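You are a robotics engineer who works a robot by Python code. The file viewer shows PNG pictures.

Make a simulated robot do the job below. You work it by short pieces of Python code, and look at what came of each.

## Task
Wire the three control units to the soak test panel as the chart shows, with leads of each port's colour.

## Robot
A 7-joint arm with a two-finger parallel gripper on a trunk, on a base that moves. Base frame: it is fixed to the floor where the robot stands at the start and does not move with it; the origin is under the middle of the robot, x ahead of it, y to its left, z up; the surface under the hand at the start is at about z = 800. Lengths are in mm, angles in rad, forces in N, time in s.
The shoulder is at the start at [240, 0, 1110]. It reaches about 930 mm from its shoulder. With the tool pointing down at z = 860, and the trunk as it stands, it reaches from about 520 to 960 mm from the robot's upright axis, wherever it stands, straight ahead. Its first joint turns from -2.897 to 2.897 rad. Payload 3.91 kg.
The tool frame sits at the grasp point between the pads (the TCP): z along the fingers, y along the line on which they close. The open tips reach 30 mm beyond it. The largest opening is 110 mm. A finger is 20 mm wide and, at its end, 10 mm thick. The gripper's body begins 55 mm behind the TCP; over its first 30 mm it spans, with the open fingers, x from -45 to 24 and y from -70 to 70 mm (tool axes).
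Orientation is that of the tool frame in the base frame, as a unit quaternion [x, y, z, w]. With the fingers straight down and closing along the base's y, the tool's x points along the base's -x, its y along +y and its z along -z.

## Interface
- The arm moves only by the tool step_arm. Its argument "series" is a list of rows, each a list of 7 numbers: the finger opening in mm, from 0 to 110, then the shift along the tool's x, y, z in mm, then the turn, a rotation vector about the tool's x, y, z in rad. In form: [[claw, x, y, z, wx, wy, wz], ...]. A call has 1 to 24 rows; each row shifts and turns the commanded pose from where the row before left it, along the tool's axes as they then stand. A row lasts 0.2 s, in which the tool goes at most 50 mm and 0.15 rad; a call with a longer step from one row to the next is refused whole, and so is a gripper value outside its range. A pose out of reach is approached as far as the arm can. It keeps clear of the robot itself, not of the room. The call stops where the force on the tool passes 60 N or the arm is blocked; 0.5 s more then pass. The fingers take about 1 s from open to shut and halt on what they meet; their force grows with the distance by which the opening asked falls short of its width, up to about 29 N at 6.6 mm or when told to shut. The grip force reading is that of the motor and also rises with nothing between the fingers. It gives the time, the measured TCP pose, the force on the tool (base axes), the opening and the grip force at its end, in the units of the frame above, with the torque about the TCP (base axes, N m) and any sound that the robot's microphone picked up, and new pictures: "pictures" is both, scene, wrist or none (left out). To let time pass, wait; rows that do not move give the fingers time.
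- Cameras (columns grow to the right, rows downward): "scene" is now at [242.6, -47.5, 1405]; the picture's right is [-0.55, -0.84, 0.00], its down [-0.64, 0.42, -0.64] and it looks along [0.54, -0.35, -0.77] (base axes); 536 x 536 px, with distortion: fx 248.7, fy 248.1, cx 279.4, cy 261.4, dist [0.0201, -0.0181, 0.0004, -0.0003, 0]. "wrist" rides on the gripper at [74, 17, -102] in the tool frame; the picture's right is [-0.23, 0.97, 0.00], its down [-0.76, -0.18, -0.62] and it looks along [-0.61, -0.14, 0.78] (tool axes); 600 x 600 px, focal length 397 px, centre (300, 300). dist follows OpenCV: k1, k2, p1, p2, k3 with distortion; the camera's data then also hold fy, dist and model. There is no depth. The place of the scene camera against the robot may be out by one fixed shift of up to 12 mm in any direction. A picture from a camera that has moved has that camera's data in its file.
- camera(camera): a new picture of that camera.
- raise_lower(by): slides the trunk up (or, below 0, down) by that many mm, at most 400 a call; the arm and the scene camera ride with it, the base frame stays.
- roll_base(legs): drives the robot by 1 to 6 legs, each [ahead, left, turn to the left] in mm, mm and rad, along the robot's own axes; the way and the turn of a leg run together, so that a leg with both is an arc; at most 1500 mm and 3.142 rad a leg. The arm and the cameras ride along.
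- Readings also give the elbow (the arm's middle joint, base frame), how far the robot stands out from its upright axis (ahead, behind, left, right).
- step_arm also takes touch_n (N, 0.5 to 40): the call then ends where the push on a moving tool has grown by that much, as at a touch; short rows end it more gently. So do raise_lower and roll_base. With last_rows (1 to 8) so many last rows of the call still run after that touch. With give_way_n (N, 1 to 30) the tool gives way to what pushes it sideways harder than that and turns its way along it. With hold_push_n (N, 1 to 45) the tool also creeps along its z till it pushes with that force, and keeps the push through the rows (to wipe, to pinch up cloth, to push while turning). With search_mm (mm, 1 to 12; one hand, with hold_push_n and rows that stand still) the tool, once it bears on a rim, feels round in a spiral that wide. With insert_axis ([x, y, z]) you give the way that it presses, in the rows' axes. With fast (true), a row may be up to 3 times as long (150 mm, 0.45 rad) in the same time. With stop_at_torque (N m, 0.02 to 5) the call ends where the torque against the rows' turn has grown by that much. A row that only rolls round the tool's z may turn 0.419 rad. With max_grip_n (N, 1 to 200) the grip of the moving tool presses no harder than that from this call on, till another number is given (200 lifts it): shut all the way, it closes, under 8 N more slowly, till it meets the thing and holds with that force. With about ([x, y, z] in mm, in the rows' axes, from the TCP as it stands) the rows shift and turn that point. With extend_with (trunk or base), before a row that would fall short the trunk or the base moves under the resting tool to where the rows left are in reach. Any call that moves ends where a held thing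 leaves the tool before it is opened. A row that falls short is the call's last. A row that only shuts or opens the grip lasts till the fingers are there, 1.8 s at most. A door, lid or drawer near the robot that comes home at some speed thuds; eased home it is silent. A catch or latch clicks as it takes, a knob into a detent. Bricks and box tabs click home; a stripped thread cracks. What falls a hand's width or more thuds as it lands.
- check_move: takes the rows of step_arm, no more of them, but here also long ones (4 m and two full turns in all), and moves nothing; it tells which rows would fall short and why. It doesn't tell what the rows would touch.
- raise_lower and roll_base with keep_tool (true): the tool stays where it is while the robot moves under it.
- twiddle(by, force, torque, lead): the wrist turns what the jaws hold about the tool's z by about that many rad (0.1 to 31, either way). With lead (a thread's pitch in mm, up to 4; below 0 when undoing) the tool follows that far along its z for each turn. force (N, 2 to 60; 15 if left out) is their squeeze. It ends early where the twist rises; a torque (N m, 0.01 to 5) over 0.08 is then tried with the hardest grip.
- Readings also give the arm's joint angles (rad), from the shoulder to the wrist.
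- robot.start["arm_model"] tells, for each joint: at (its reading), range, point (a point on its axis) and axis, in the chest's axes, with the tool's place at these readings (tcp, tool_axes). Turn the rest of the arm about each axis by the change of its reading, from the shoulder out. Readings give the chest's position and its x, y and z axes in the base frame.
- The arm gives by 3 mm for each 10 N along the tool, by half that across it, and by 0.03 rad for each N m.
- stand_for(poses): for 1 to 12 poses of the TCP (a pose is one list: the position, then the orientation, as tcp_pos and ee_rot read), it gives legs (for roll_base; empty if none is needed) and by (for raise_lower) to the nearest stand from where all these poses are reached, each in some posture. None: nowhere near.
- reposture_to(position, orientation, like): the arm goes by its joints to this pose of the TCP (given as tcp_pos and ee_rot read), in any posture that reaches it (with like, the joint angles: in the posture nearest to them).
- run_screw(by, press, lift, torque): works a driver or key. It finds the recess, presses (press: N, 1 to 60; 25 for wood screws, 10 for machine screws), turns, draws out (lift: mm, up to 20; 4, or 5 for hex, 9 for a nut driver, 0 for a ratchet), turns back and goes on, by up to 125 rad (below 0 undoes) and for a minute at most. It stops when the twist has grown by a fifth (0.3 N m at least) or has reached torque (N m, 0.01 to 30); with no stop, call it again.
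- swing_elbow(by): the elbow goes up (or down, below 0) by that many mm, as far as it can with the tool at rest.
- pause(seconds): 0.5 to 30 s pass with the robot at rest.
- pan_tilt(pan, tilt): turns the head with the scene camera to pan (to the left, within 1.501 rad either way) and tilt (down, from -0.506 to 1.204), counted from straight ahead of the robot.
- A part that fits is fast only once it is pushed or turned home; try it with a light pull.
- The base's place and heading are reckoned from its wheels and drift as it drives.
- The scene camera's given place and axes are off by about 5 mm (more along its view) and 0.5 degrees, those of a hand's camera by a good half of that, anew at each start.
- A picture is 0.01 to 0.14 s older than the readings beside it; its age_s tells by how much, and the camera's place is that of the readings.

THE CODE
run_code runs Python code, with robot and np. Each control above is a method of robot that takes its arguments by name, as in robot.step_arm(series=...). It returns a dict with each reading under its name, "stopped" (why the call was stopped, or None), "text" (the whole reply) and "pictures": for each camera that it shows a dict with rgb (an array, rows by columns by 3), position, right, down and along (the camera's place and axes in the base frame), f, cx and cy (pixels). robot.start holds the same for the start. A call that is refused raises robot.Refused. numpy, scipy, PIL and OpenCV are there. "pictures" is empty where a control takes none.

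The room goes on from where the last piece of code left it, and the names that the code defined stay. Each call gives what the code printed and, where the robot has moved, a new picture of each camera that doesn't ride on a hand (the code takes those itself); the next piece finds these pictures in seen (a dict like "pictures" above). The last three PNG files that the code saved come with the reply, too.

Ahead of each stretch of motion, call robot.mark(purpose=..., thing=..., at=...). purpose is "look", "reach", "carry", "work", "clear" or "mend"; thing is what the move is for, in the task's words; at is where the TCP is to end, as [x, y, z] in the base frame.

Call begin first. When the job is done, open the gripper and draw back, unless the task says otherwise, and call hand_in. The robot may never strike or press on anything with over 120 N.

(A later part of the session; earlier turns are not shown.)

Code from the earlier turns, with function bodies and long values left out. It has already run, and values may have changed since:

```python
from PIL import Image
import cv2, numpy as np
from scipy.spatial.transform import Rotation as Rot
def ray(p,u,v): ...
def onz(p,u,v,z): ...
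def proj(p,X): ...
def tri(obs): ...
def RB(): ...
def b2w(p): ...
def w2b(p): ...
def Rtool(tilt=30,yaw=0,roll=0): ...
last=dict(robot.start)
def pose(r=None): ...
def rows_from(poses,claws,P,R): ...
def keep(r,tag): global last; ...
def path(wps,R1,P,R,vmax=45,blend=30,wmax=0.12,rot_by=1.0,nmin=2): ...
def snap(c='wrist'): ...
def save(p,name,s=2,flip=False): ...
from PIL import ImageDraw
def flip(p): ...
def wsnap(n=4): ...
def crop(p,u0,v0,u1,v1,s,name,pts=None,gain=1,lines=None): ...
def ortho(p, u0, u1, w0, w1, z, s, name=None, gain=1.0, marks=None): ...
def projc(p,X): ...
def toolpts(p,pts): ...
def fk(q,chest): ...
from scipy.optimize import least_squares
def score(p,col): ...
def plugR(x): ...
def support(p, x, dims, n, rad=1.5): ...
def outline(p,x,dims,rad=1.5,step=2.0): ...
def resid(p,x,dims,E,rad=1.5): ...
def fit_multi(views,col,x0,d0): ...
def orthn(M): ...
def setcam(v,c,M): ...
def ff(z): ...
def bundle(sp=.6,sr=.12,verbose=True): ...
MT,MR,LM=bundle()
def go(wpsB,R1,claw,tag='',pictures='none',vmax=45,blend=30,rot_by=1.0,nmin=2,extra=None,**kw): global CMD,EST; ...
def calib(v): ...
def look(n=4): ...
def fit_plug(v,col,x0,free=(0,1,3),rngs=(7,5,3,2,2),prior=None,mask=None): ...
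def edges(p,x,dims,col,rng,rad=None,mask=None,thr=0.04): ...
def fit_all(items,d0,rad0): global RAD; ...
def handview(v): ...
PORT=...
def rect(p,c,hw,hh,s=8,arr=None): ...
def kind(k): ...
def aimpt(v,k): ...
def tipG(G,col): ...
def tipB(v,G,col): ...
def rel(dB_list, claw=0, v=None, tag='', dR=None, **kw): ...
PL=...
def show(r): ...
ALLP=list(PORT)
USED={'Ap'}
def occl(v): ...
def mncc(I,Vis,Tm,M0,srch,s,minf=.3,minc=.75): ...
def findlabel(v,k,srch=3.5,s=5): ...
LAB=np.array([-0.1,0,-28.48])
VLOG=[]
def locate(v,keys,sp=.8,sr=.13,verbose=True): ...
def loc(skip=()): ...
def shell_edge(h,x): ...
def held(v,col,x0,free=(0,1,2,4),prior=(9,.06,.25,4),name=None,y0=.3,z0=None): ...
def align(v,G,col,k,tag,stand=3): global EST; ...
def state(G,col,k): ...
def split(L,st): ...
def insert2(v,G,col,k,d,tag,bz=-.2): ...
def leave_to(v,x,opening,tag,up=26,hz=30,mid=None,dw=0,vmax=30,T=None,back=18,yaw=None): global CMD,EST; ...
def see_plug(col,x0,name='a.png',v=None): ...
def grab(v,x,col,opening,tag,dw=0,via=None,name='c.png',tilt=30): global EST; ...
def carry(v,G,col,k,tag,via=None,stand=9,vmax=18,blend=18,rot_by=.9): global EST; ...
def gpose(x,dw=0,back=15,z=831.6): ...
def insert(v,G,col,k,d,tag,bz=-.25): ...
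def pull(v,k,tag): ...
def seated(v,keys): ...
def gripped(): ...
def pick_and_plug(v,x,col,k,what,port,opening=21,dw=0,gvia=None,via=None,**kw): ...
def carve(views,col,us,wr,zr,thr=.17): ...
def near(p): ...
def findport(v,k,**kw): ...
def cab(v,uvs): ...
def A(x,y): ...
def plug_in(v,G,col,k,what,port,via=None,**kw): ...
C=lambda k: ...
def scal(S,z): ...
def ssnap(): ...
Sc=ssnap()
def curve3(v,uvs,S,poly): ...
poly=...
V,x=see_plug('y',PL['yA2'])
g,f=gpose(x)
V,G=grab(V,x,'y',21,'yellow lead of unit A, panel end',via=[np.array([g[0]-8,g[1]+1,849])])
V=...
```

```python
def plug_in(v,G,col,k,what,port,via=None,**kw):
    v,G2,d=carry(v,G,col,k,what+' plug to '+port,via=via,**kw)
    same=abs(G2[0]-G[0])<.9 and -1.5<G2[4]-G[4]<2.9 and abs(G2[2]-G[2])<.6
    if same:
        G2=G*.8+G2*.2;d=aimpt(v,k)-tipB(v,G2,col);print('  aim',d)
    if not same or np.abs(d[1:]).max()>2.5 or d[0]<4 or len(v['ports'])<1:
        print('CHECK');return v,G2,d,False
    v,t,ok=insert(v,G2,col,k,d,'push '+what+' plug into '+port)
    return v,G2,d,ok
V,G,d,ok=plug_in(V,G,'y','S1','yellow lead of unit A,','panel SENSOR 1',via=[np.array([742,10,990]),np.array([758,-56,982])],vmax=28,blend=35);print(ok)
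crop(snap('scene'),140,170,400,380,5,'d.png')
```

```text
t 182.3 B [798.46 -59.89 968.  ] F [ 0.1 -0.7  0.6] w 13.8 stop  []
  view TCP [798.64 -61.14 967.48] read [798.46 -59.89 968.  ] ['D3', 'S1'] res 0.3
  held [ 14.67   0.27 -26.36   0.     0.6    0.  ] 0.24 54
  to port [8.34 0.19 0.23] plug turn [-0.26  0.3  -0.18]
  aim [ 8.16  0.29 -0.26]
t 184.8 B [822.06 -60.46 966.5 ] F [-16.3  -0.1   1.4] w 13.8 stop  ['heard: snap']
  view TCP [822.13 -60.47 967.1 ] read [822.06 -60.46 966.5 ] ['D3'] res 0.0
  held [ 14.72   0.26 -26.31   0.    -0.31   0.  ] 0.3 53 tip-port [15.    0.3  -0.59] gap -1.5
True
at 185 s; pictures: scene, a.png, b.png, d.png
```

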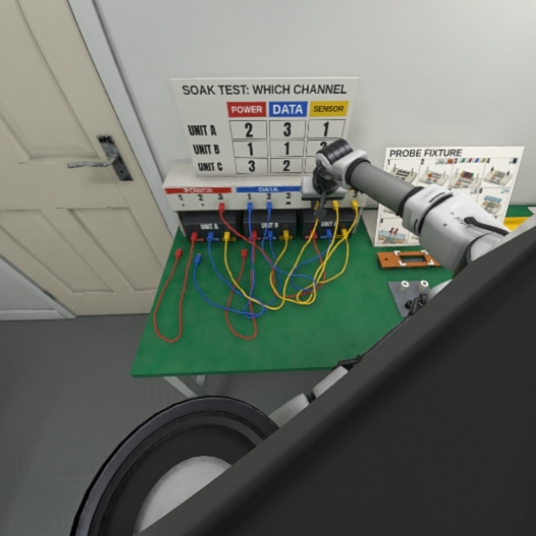

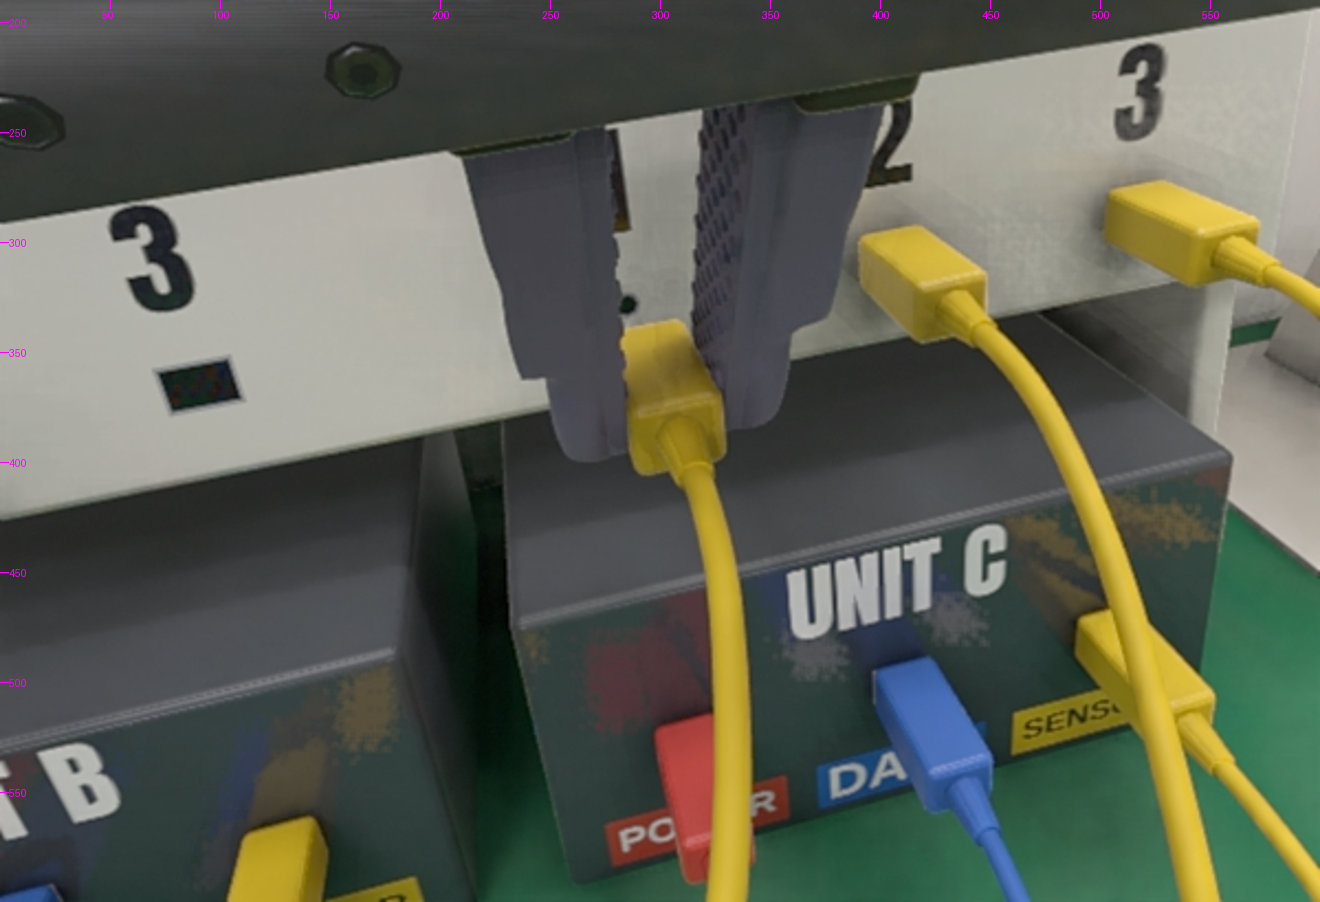

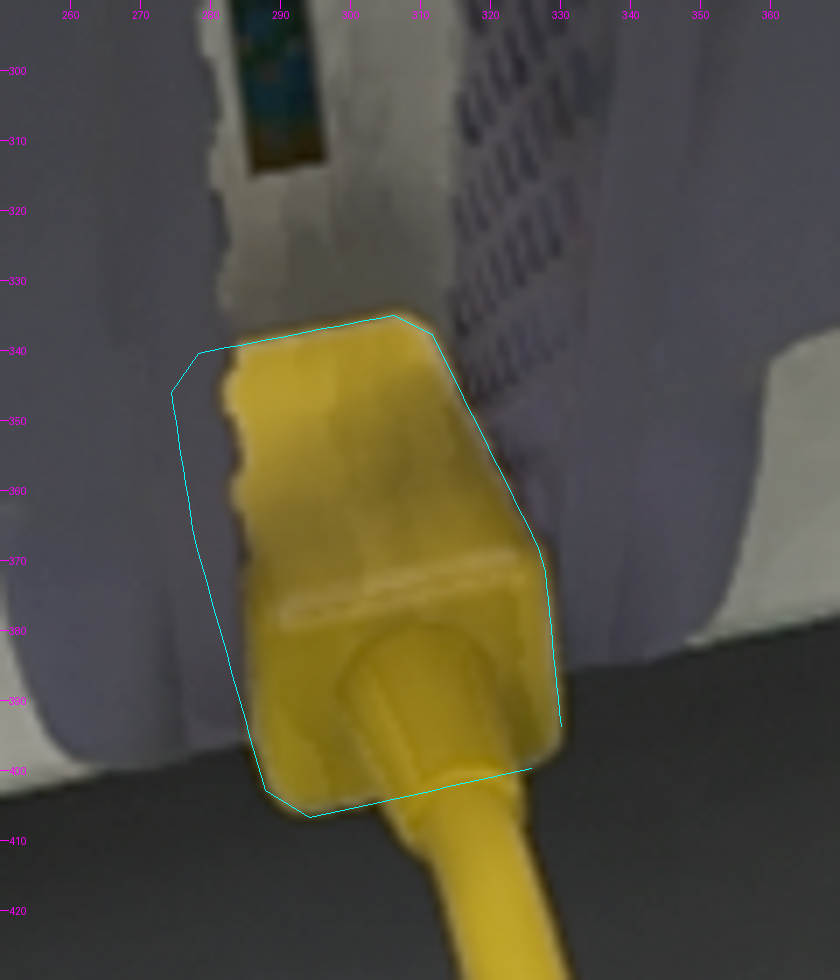

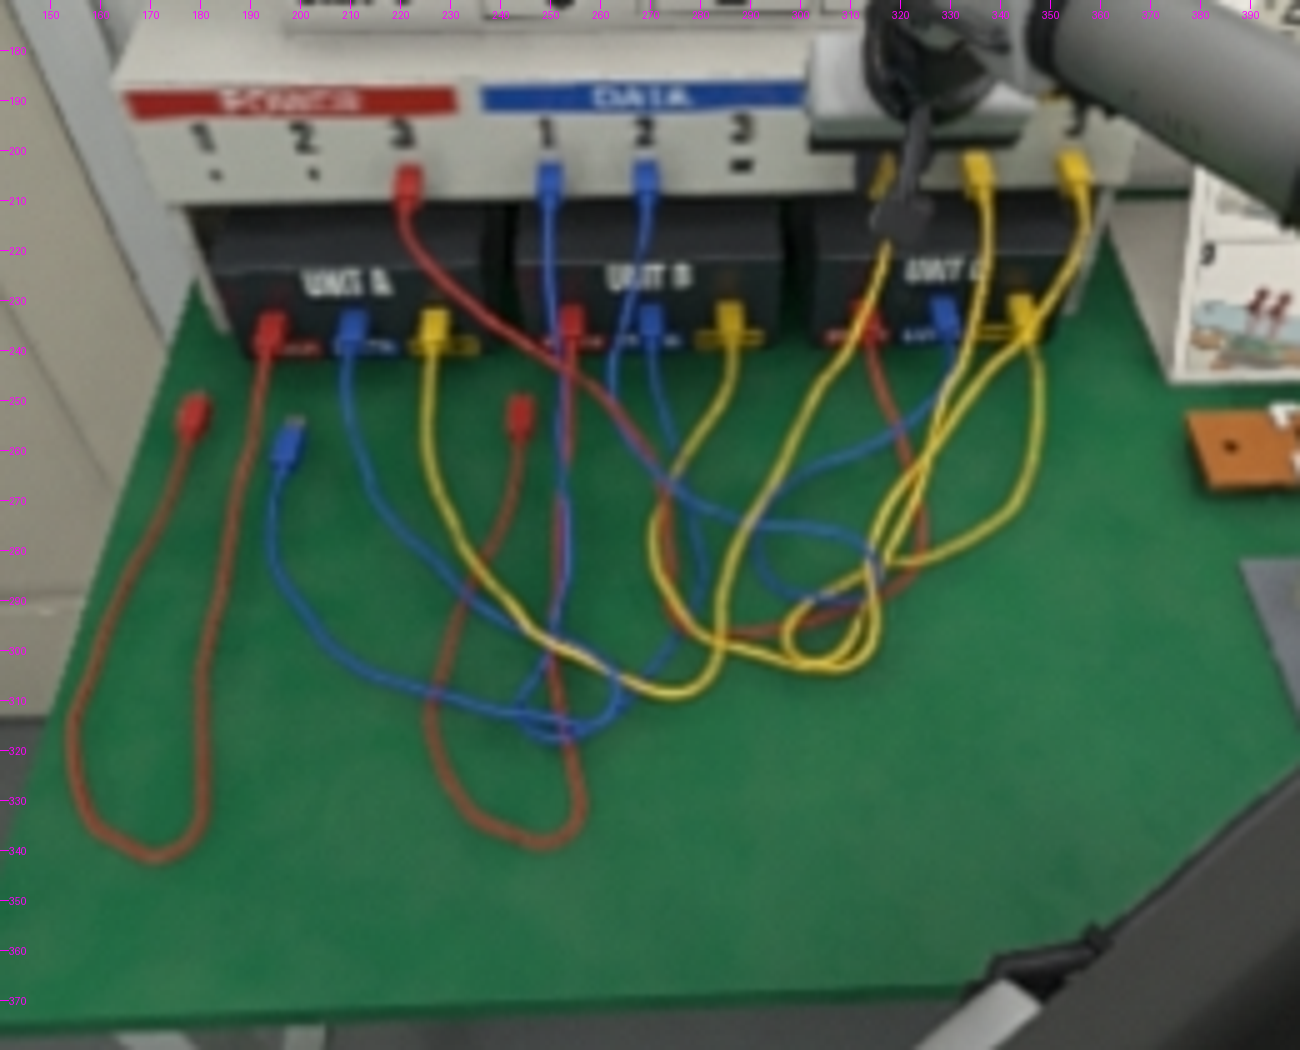

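```python
Sc=ssnap();print(w2b(onz(Sc,140+293/5,170+424/5,807)),w2b(onz(Sc,140+282/5,170+467/5,805)),w2b(onz(Sc,140+288/5,170+443/5,805)))
V,ok=pull(V,'S1','light pull on yellow plug in panel SENSOR 1');print(ok)
if ok:
    x0=np.array([746.5,311,805,-4,0,0])
    leave_to(V,x0,20.7,'blue lead of unit A, panel end',up=32,back=24,mid=[np.array([765,0,1002]),np.array([735,270,990]),np.array([724,303,930])],T=np.array([724,303,868.]),vmax=46)
    V,x=see_plug('b',x0);seated(V,USED)
```

```text
[764.5  311.28 807.  ] [730.41 312.79 805.  ] [750.18 312.48 805.  ]
t 185.8 B [821.  -61.8 966.7] F [ 6.8 -2.5  1.5] w 13.8 stop  []
  view TCP [820.61 -60.84 966.64] read [821.  -61.8 966.7] ['D3'] res 0.1
  pull 6.8 N, moved -1.5
False
at 186 s; pictures: scene
```

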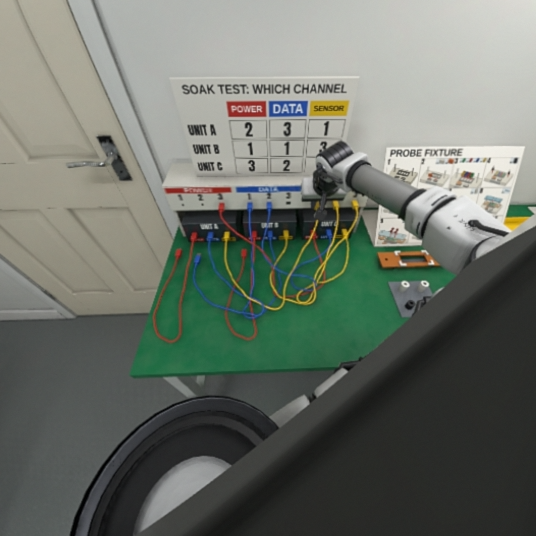

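```python
def shift(va,vb,box):
    u0,v0,u1,v1=box;s=6
    A_=cv2.resize(va['rgb'][v0:v1,u0:u1].mean(2).astype(np.float32),None,fx=s,fy=s,interpolation=cv2.INTER_CUBIC)
    B_=cv2.resize(vb['rgb'][v0-4:v1+4,u0-4:u1+4].mean(2).astype(np.float32),None,fx=s,fy=s,interpolation=cv2.INTER_CUBIC)
    m=cv2.matchTemplate(B_,A_,cv2.TM_CCOEFF_NORMED);i,j=np.unravel_index(m.argmax(),m.shape);return round(j/s-4,2),round(i/s-4,2),round(float(m.max()),2)
va,vb=VLOG[-2],VLOG[-1]
print('numeral',shift(va,vb,(287,295,308,324)),'plug',shift(va,vb,(290,360,325,408)))
for k in ([801,133,866],[821,139,968],[821,81,967],[822,-119,967]):
    i=max([i for i,w in enumerate(VLOG) if np.linalg.norm(w2b(w['Pe'])-k)<4]);print(k,shift(VLOG[i-1],VLOG[i],(287,295,308,324)),shift(VLOG[i-1],VLOG[i],(290,360,325,408)))
a=crop(va,240,280,380,420,5,None,gain=1.3);b=crop(vb,240,280,380,420,5,None,gain=1.3)
Image.fromarray(np.hstack([np.array(a),np.array(b)])).save('a.png')
```

```text
numeral (np.float64(-0.33), np.float64(-0.83), 0.99) plug (np.float64(0.0), np.float64(0.0), 0.99)
[801, 133, 866] (np.float64(0.0), np.float64(0.67), 0.96) (np.float64(0.0), np.float64(0.0), 0.99)
[821, 139, 968] (np.float64(-0.33), np.float64(-0.5), 0.99) (np.float64(0.0), np.float64(0.0), 0.99)
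[821, 81, 967] (np.float64(-0.33), np.float64(-0.67), 0.99) (np.float64(0.0), np.float64(0.0), 0.99)
[822, -119, 967] (np.float64(-0.17), np.float64(-0.5), 0.99) (np.float64(0.0), np.float64(0.0), 0.98)
at 186 s; pictures: a.png
```

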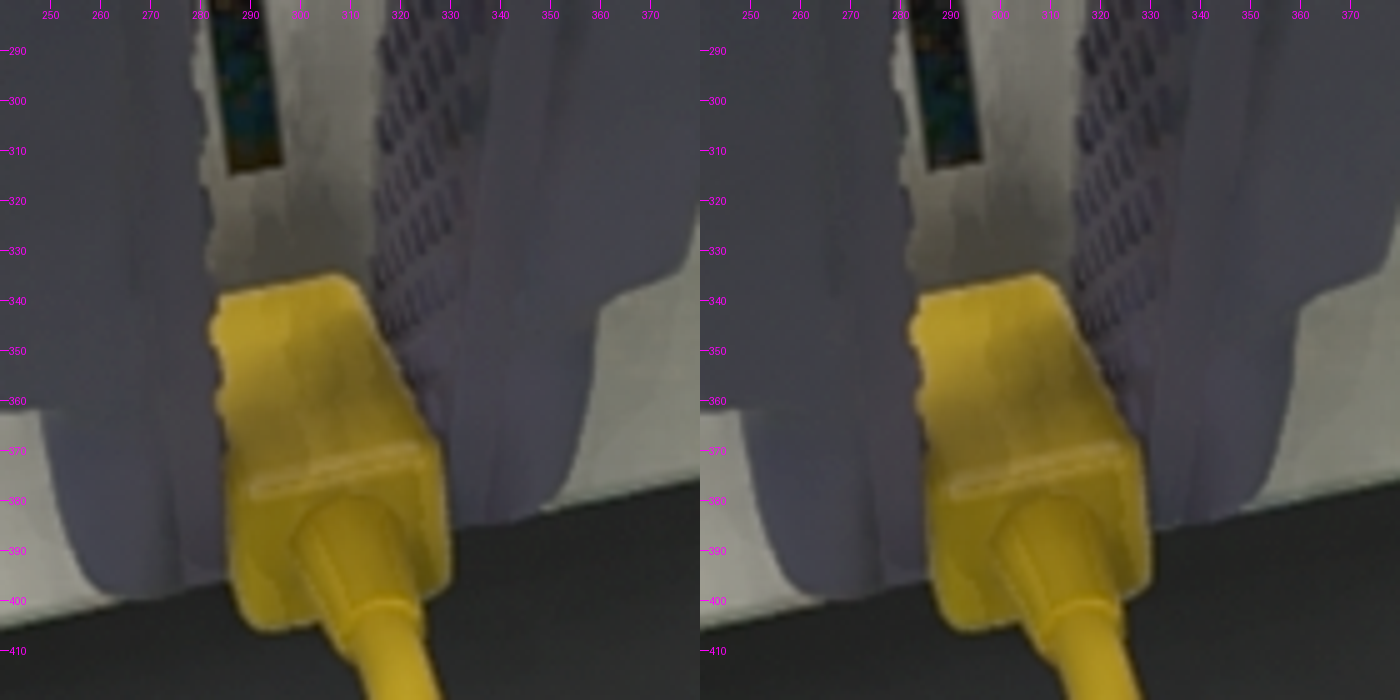

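```python
def pull(v,k,tag):
    F=-w2b(last['ft_force'])[0];b=F/2.4+1.55;v0=v
    robot.mark(purpose='work',thing=tag,at=list(v['Pe']))
    r=rel([[-b/2,0,0],[-b/2,0,0],[0,0,0],[0,0,0]],v=v,tag='pull')
    USED.add(k);v=loc();F=w2b(r['mean force']);sh=shift(v0,v,(287,295,308,324))
    print('  pull %.1f N, panel shift px'%F[0],sh);v['off']=-F/2.3
    return v,(F[0]>1.2 and abs(sh[1])<1.2)
x0=np.array([747,312,805,-3,0,0.])
leave_to(V,x0,20.7,'blue lead of unit A, panel end',up=32,back=24,mid=[np.array([765,0,1002]),np.array([735,270,990]),np.array([724,303,930])],T=np.array([724,303,868.]),vmax=46)
V,x=see_plug('b',x0);seated(V,USED)
```

```text
t 190.5 B [720.98 302.76 872.  ] F [0.5 0.5 0.5] w 21.0 stop  []
  view TCP [720.34 302.67 871.28] read [720.98 302.76 872.  ] ['AdL', 'BpL'] res 0.4
  plug [747.67 312.04 805.    -4.29   0.     0.  ] 0.17 71
  seated (shift u,w) {'Bp': ([1.3, -1.2], 0.18, 33), 'Ad': ([1.0, 0.3], 0.14, 30)}
at 190 s; pictures: scene, a.png
```

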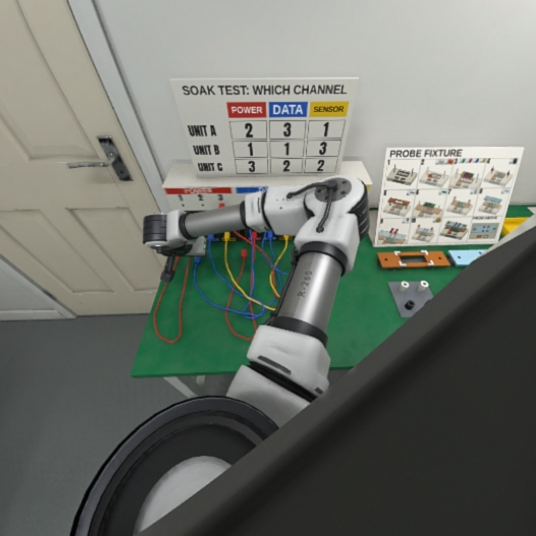

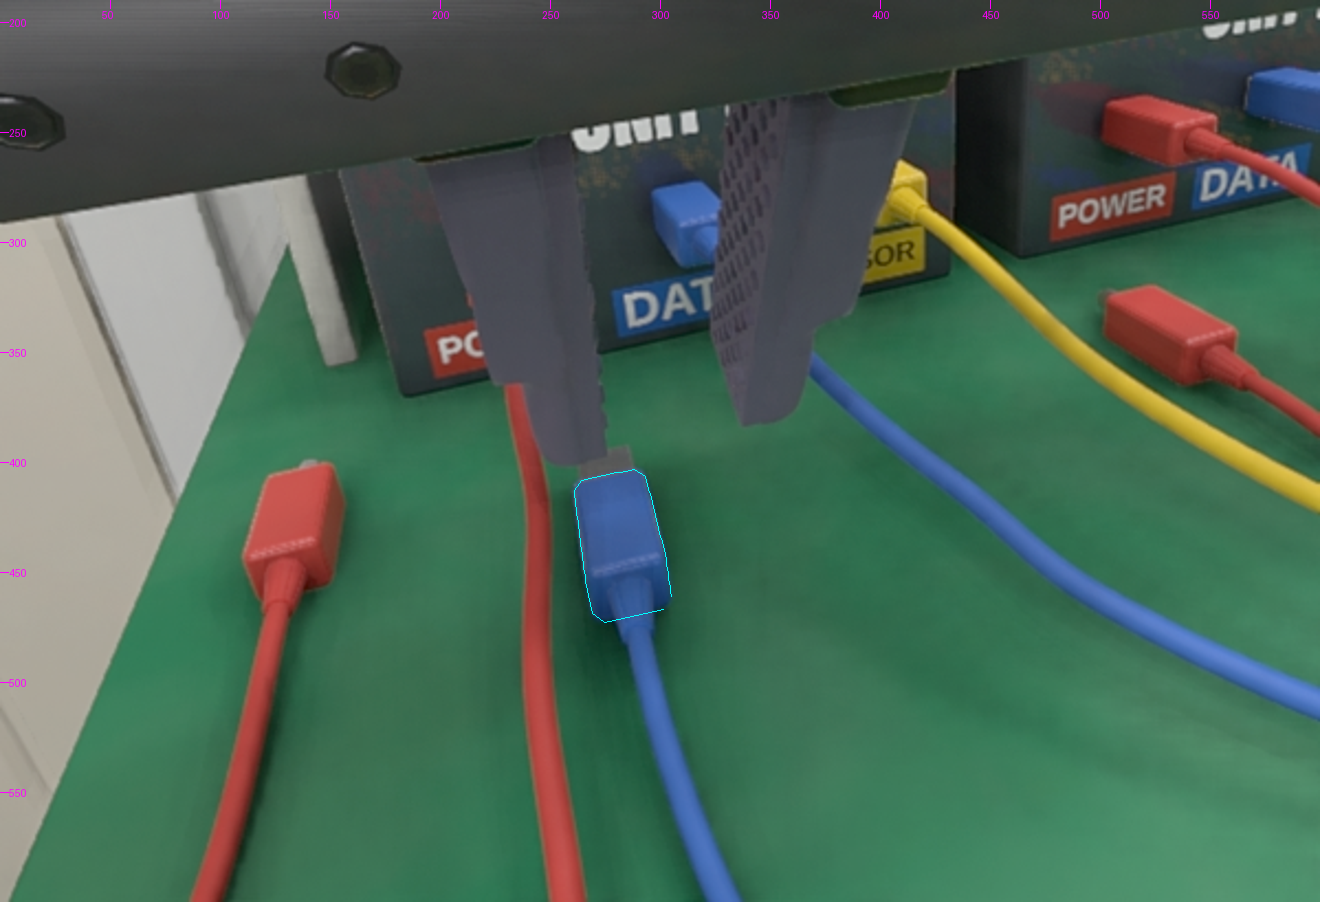

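```python
print(cab(V,[A(517,390),A(533,480),A(538,600),A(545,750)]))
g,f=gpose(x);print(g)
V,G=grab(V,x,'b',21,'blue lead of unit A, panel end',via=[np.array([737,302,849.5]),np.array([g[0]+2,g[1]+.7,848.5])])
crop(V,0,190,600,600,2.2,'d.png',gain=1.4)
if gripped():
    V,G,d,ok=plug_in(V,G,'b','D3','blue lead of unit A,','panel DATA 3',via=[np.array([724,311,885]),np.array([722,285,985]),np.array([735,100,995]),np.array([760,28,982])],vmax=34,blend=45);print(ok)
    crop(snap('scene'),140,170,400,380,5,'d.png')
```

```text
[[763. 326. 835.]
 [742. 326. 828.]
 [721. 329. 821.]
 [700. 332. 814.]]
[732.72 313.16 831.6 ]
t 193.8 B [732.38 313.86 831.1 ] F [-0.2  0.5 -0.1] w 13.9 stop  []
  view TCP [732.31 313.89 830.99] read [732.38 313.86 831.1 ] [] res 0.0
  expected [ 15.44   0.3  -25.99] held [ 15.99   0.19 -25.8    0.     0.57   0.  ] 0.28 50
t 197.8 B [800.63  22.88 965.3 ] F [ 0.1 -0.  -0.7] w 13.9 stop  []
  view TCP [800.66  22.47 964.95] read [800.63  22.88 965.3 ] [] res 0.0
  held [ 16.06   0.27 -25.84   0.     0.06   0.  ] 0.53 52
  to port [7.28 0.46 2.28] plug turn [-0.09  0.28  0.06]
  aim [7.33 0.52 2.43]
CHECK
False
at 198 s; pictures: scene, b.png, a.png, d.png
```

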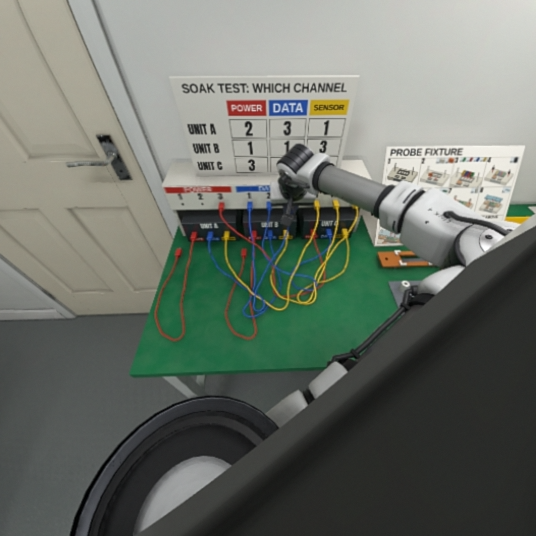

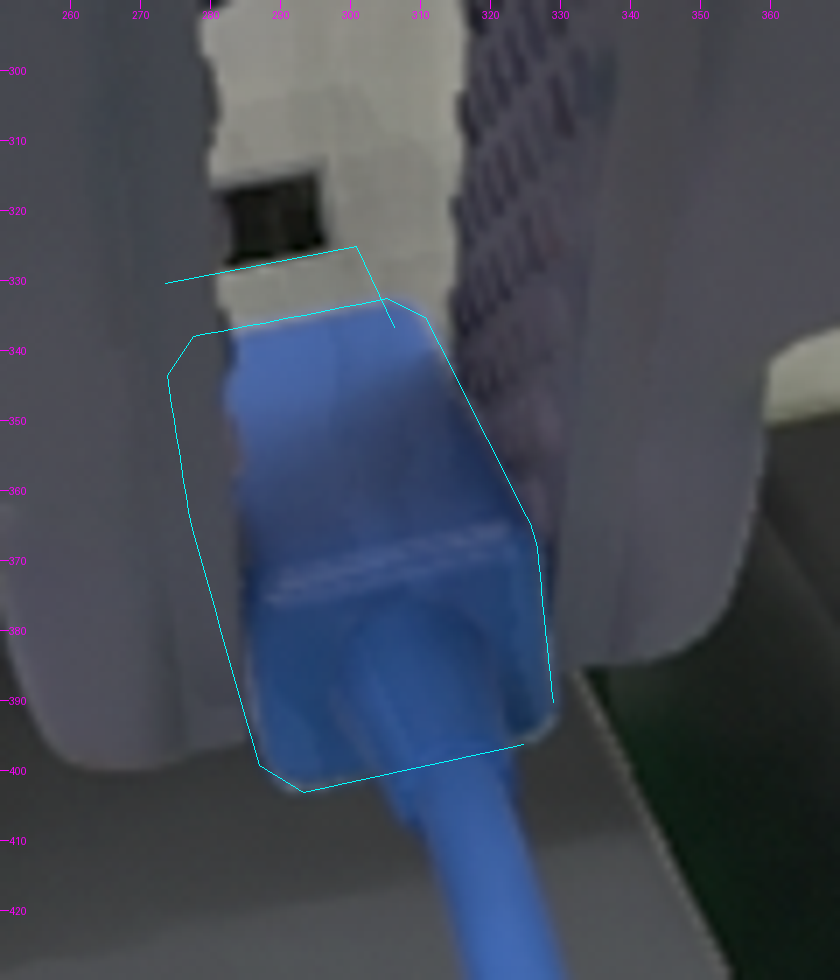

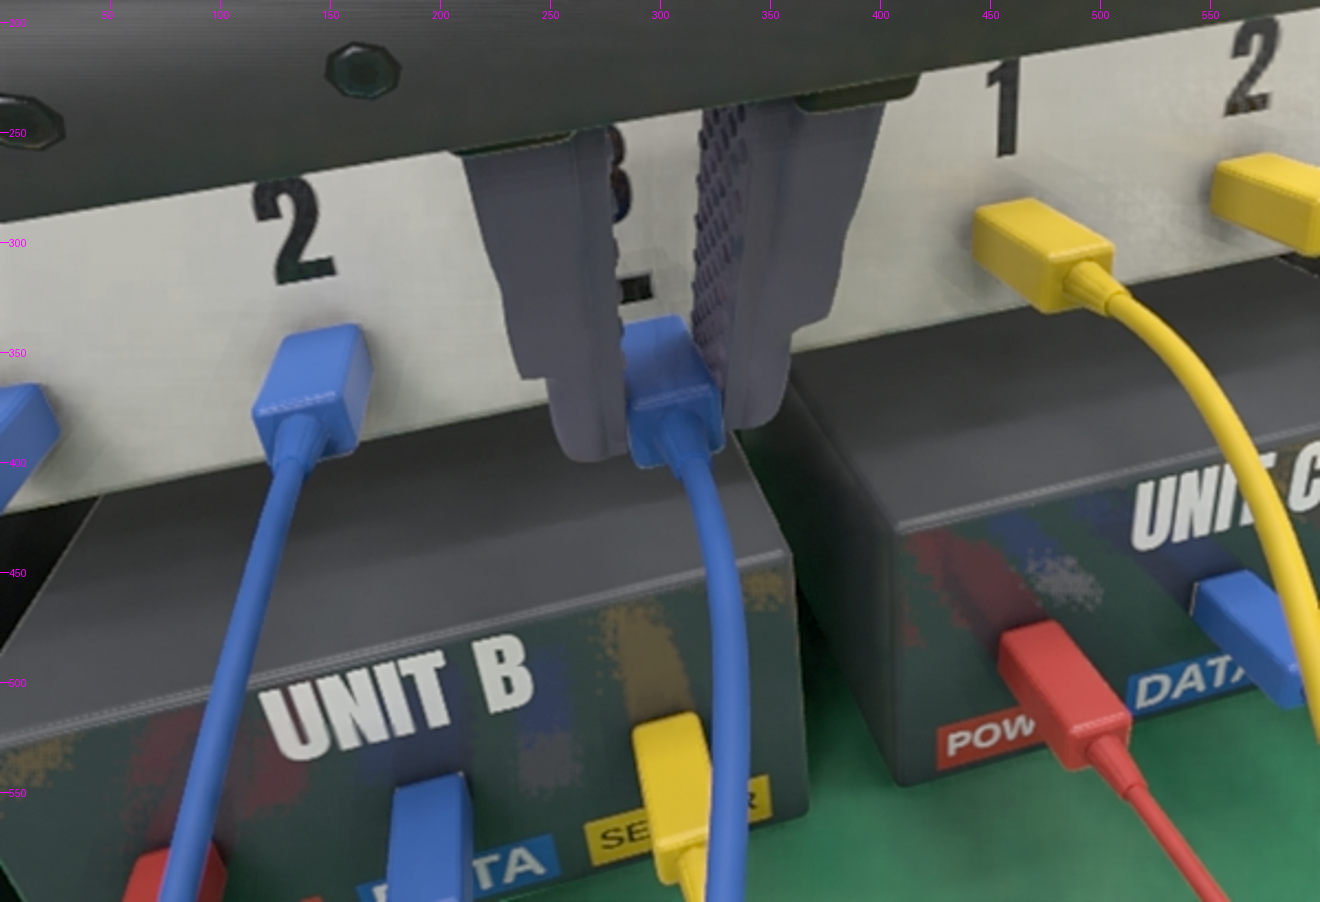

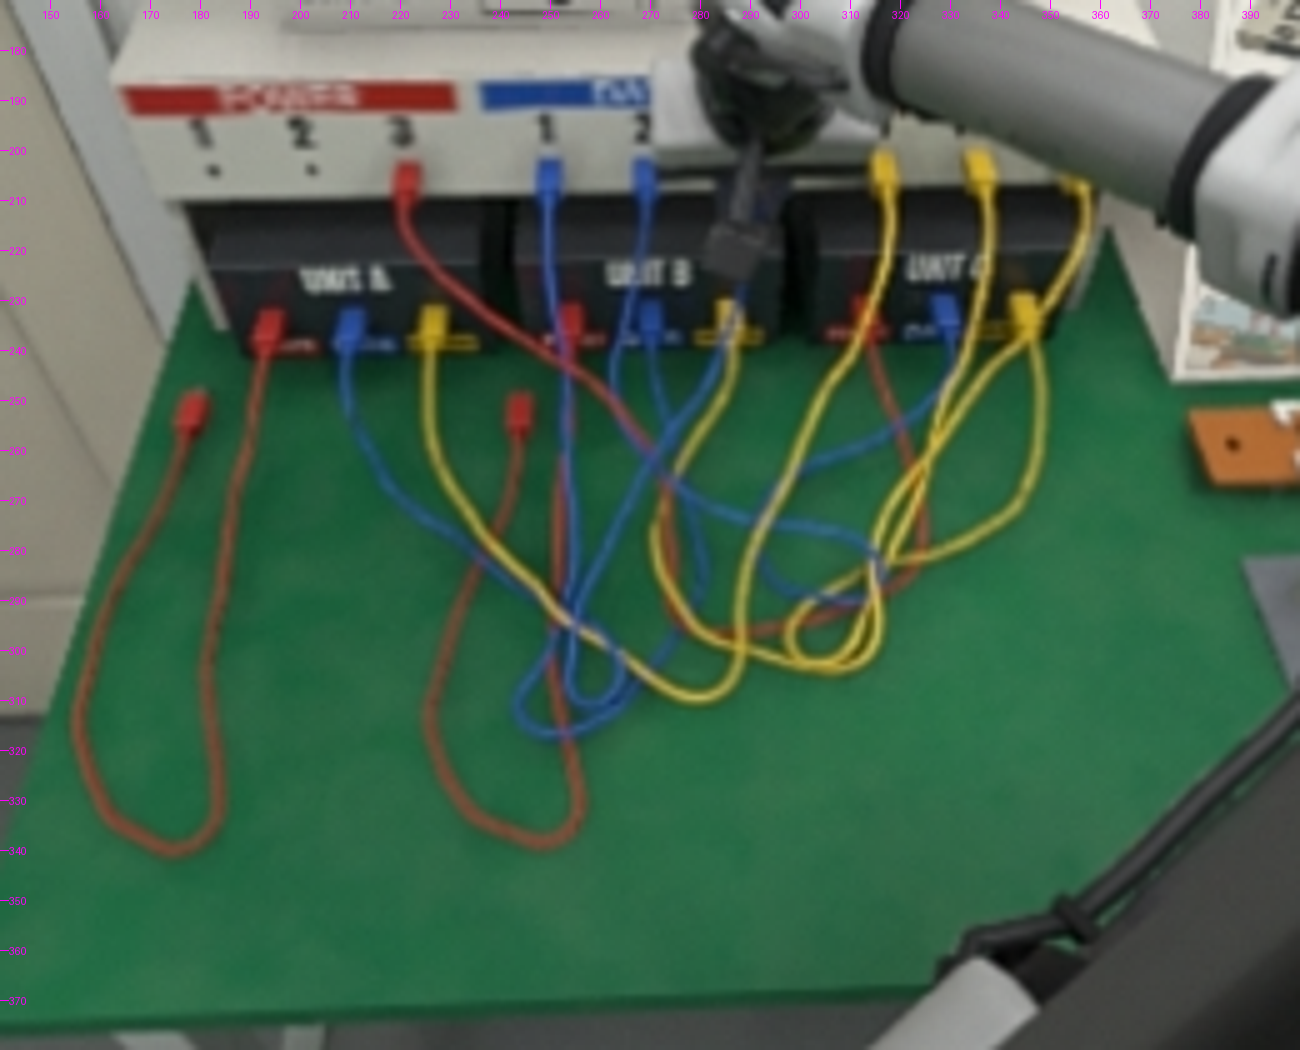

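```python
NUMO=np.array([0,0,24.]);NT={}
for k in ALLP[9:]:
    c=PORT[k]+NUMO;cand=[]
    for w in VLOG:
        if sum(kk in ALLP[9:] for kk in w['ports'])<2: continue
        vis=(1-rect(w,c,10,13,4,w['occh']))*rect(w,c,10,13,4,np.ones((600,600),np.uint8))
        if vis.mean()>.97: cand.append((np.linalg.norm(b2w(c)-w['position']),id(w),w))
    cand.sort(key=lambda t:t[0])
    if cand: NT[k]=np.mean([rect(w,c,10,13,6).max(2)/100. for _,_,w in cand[:3]],0)
print(list(NT))
def findnum(v,k,srch=3.5,s=6):
    if k not in NT: return None
    c=PORT[k]+NUMO;q=projc(v,b2w(c))[0]
    if not(8<q[0]<592 and 8<q[1]<592): return None
    I=rect(v,c,10+srch,13+srch,s).max(2)/100.;Vis=(1.-rect(v,c,10+srch,13+srch,s,v['occh']))*rect(v,c,10+srch,13+srch,s,np.ones((600,600),np.uint8))
    m=mncc(I,Vis,NT[k],np.ones_like(NT[k]),srch,s,.6,.9)
    if m is None: return None
    return projc(v,b2w(c+[0,m[0],m[1]]))[0],np.array(m[:2]),m[2],m[3]
def locate(v,keys,sp=.8,sr=.13,verbose=True):
    ob=[(k,PORT[k],findport(v,k)) for k in keys]
    if 'occh' not in v: v['occ']=occl(v)
    ob+=[(k+'L',PORT[k]+LAB,findlabel(v,k)) for k in ALLP[:9]]+[(k+'N',PORT[k]+NUMO,findnum(v,k)) for k in ALLP[9:]];ob=[o for o in ob if o[2]]
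    P0,R0=v['Pe'],v['Re']
    def f(z):
        R=Rot.from_rotvec(np.radians(z[3:])).as_matrix()@R0;c=P0+z[:3]+R@MT;M=R@MR;r=[z[:3]/sp,z[3:]/sr]
        for k,X,o in ob:
            y=M.T@(b2w(X)-c);r.append((300+396.6*y[:2]/y[2]-o[0])/(.6 if k[-1]=='L' else .45 if k[-1]=='N' else .3 if o[3]>.6 else .5))
        return np.concatenate(r)
    s=least_squares(f,np.zeros(6),loss='soft_l1',f_scale=1.5);z=s.x
    v['Re']=Rot.from_rotvec(np.radians(z[3:])).as_matrix()@R0;v['Pe']=P0+z[:3];setcam(v,v['Pe']+v['Re']@MT,v['Re']@MR)
    v['ports']={k:o for k,_,o in ob};v['res']=np.abs(s.fun[6:]).max() if ob else 0;VLOG.append(v)
    return v
V=loc();d=aimpt(V,'D3')-tipB(V,G,'b');print(d,{k:(o[1].round(1).tolist(),o[2],o[3]) for k,o in V['ports'].items()})
im=Image.fromarray((255*(rect(V,PORT['D3'],12,12,24)/255.)**.7).astype(np.uint8));dr=ImageDraw.Draw(im);dr.rectangle([(12-6.3)*24,(12-4.3)*24,(12+6.3)*24,(12+4.3)*24],outline=(0,255,255));im.save('a.png')
seated(V,['D2','S1'])
```

```text
['P2', 'P3', 'D1', 'D2', 'D3', 'S1', 'S2', 'S3']
  view TCP [799.98  21.91 965.71] read [800.63  22.88 965.3 ] ['D2N', 'S1N', 'S2N'] res 1.4
[8.01 1.05 1.66] {'D2N': ([0.4, -0.7], 0.99, 0.93), 'S1N': ([1.3, -0.3], 0.98, 0.93), 'S2N': ([1.2, -0.3], 0.99, 0.93)}
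  seated (shift u,w) {'D2': ([-0.3, 0.2], 0.57, 70), 'S1': ([-1.0, 1.2], 0.32, 47)}
at 198 s; pictures: a.png
```

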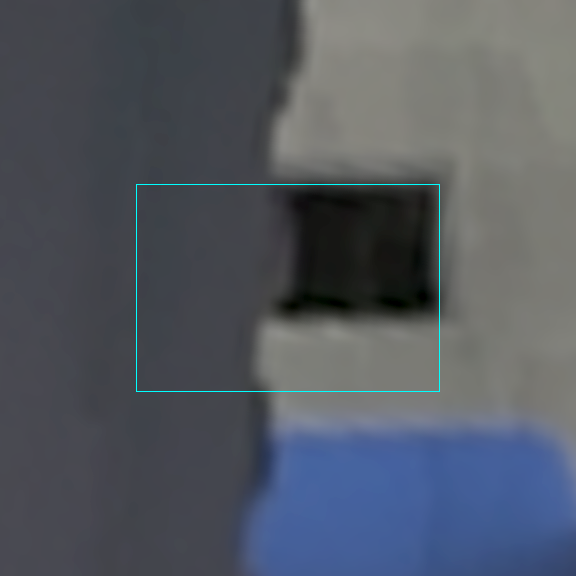

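```python
V,t,ok=insert(V,G,'b','D3',d+[0,.1,0],'push blue lead of unit A into panel DATA 3');print(ok)
```

```text
t 200.1 B [821.63  22.37 967.3 ] F [-15.6   0.   -1.3] w 13.9 stop  ['heard: snap']
  view TCP [820.61  22.96 967.51] read [821.63  22.37 967.3 ] ['D2N', 'S1N'] res 0.3
  held [ 16.02   0.27 -25.77   0.     0.29   0.  ] 0.22 43 tip-port [12.16  0.03 -0.56] gap -0.8
True
at 200 s; pictures: scene, b.png
```

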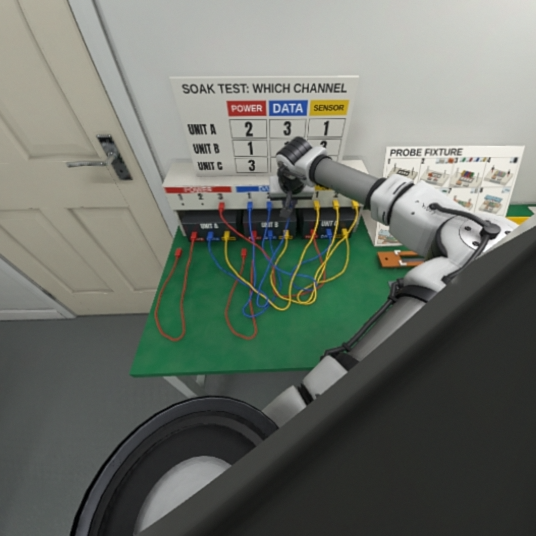

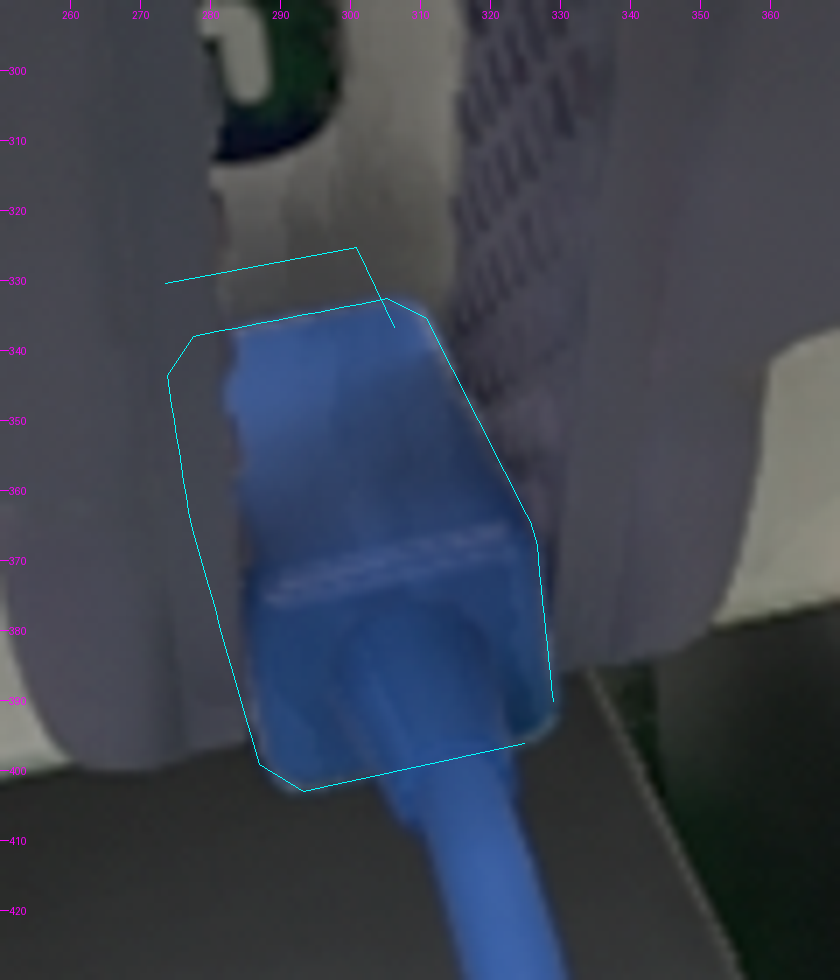

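```python
V,ok=pull(V,'D3','light pull on blue plug in panel DATA 3');print(ok)
if ok:
    leave_to(V,PL['rA1'],23,'red lead of unit A, panel end',up=32,back=24,mid=[np.array([770,90,1002]),np.array([755,300,995]),np.array([745,375,925])],vmax=46)
    V,x=see_plug('r',PL['rA1'],name='d.png');seated(V,USED)
    if np.abs(x-PL['rA1']).max()<5:
        V,G,d,ok=pick_and_plug(V,x,'r','P2','red lead of unit A,','panel POWER 2',opening=23,via=[np.array([754,372,890]),np.array([768,292,962])],vmax=30,blend=35);print(ok)
        crop(snap('scene'),140,170,400,380,5,'d.png')
```

```text
t 201.0 B [820.37  23.48 966.4 ] F [ 2.2 -0.1 -2. ] w 13.9 stop  []
  view TCP [820.17  23.12 966.86] read [820.37  23.48 966.4 ] ['D2N', 'S1N'] res 0.5
  pull 2.2 N, panel shift px (np.float64(-0.17), np.float64(-0.5), 1.0)
True
t 205.0 B [747.73 377.37 863.3 ] F [-0.6 -0.   0.6] w 23.3 stop  []
  view TCP [746.92 378.   862.83] read [747.73 377.37 863.3 ] ['AdL', 'AsL'] res 0.7
  plug [777.19 377.08 805.    -0.53   0.     0.  ] 0.21 66
  seated (shift u,w) {'As': ([0.5, -0.5], 0.13, 40), 'Ad': ([0.8, -0.1], 0.15, 38)}
t 207.6 B [762.63 377.27 830.9 ] F [-0.8  0.1  0. ] w 13.8 stop  []
  view TCP [762.08 376.25 831.28] read [762.63 377.27 830.9 ] ['AsL'] res 0.3
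  expected [ 15.24   0.3  -26.2 ] held [ 15.78   0.16 -26.08   0.    -0.16   0.  ] 0.33 51
t 209.9 B [801.51 281.69 967.8 ] F [-1.  -0.3  0. ] w 13.8 stop  []
  view TCP [800.13 280.76 967.35] read [801.51 281.69 967.8 ] ['P1', 'P2', 'D1N'] res 0.5
  held [ 15.63   0.29 -26.09   0.     1.22   0.  ] 0.37 41
  to port [10.42  0.17  0.33] plug turn [ 0.23  0.93 -0.16]
  aim [10.29  0.27 -0.12]
t 212.2 B [820.92 281.87 966.  ] F [-15.9  -4.    0.6] w 13.8 stop  ['heard: snap']
  view TCP [820.72 281.38 967.15] read [820.92 281.87 966.  ] ['P1', 'P2N', 'P3N'] res 0.9
  held [ 15.66   0.28 -26.07   0.     0.35   0.  ] 0.31 42 tip-port [ 9.85  0.03 -0.64] gap -0.9
True
at 212 s; pictures: scene, a.png, b.png, d.png
```

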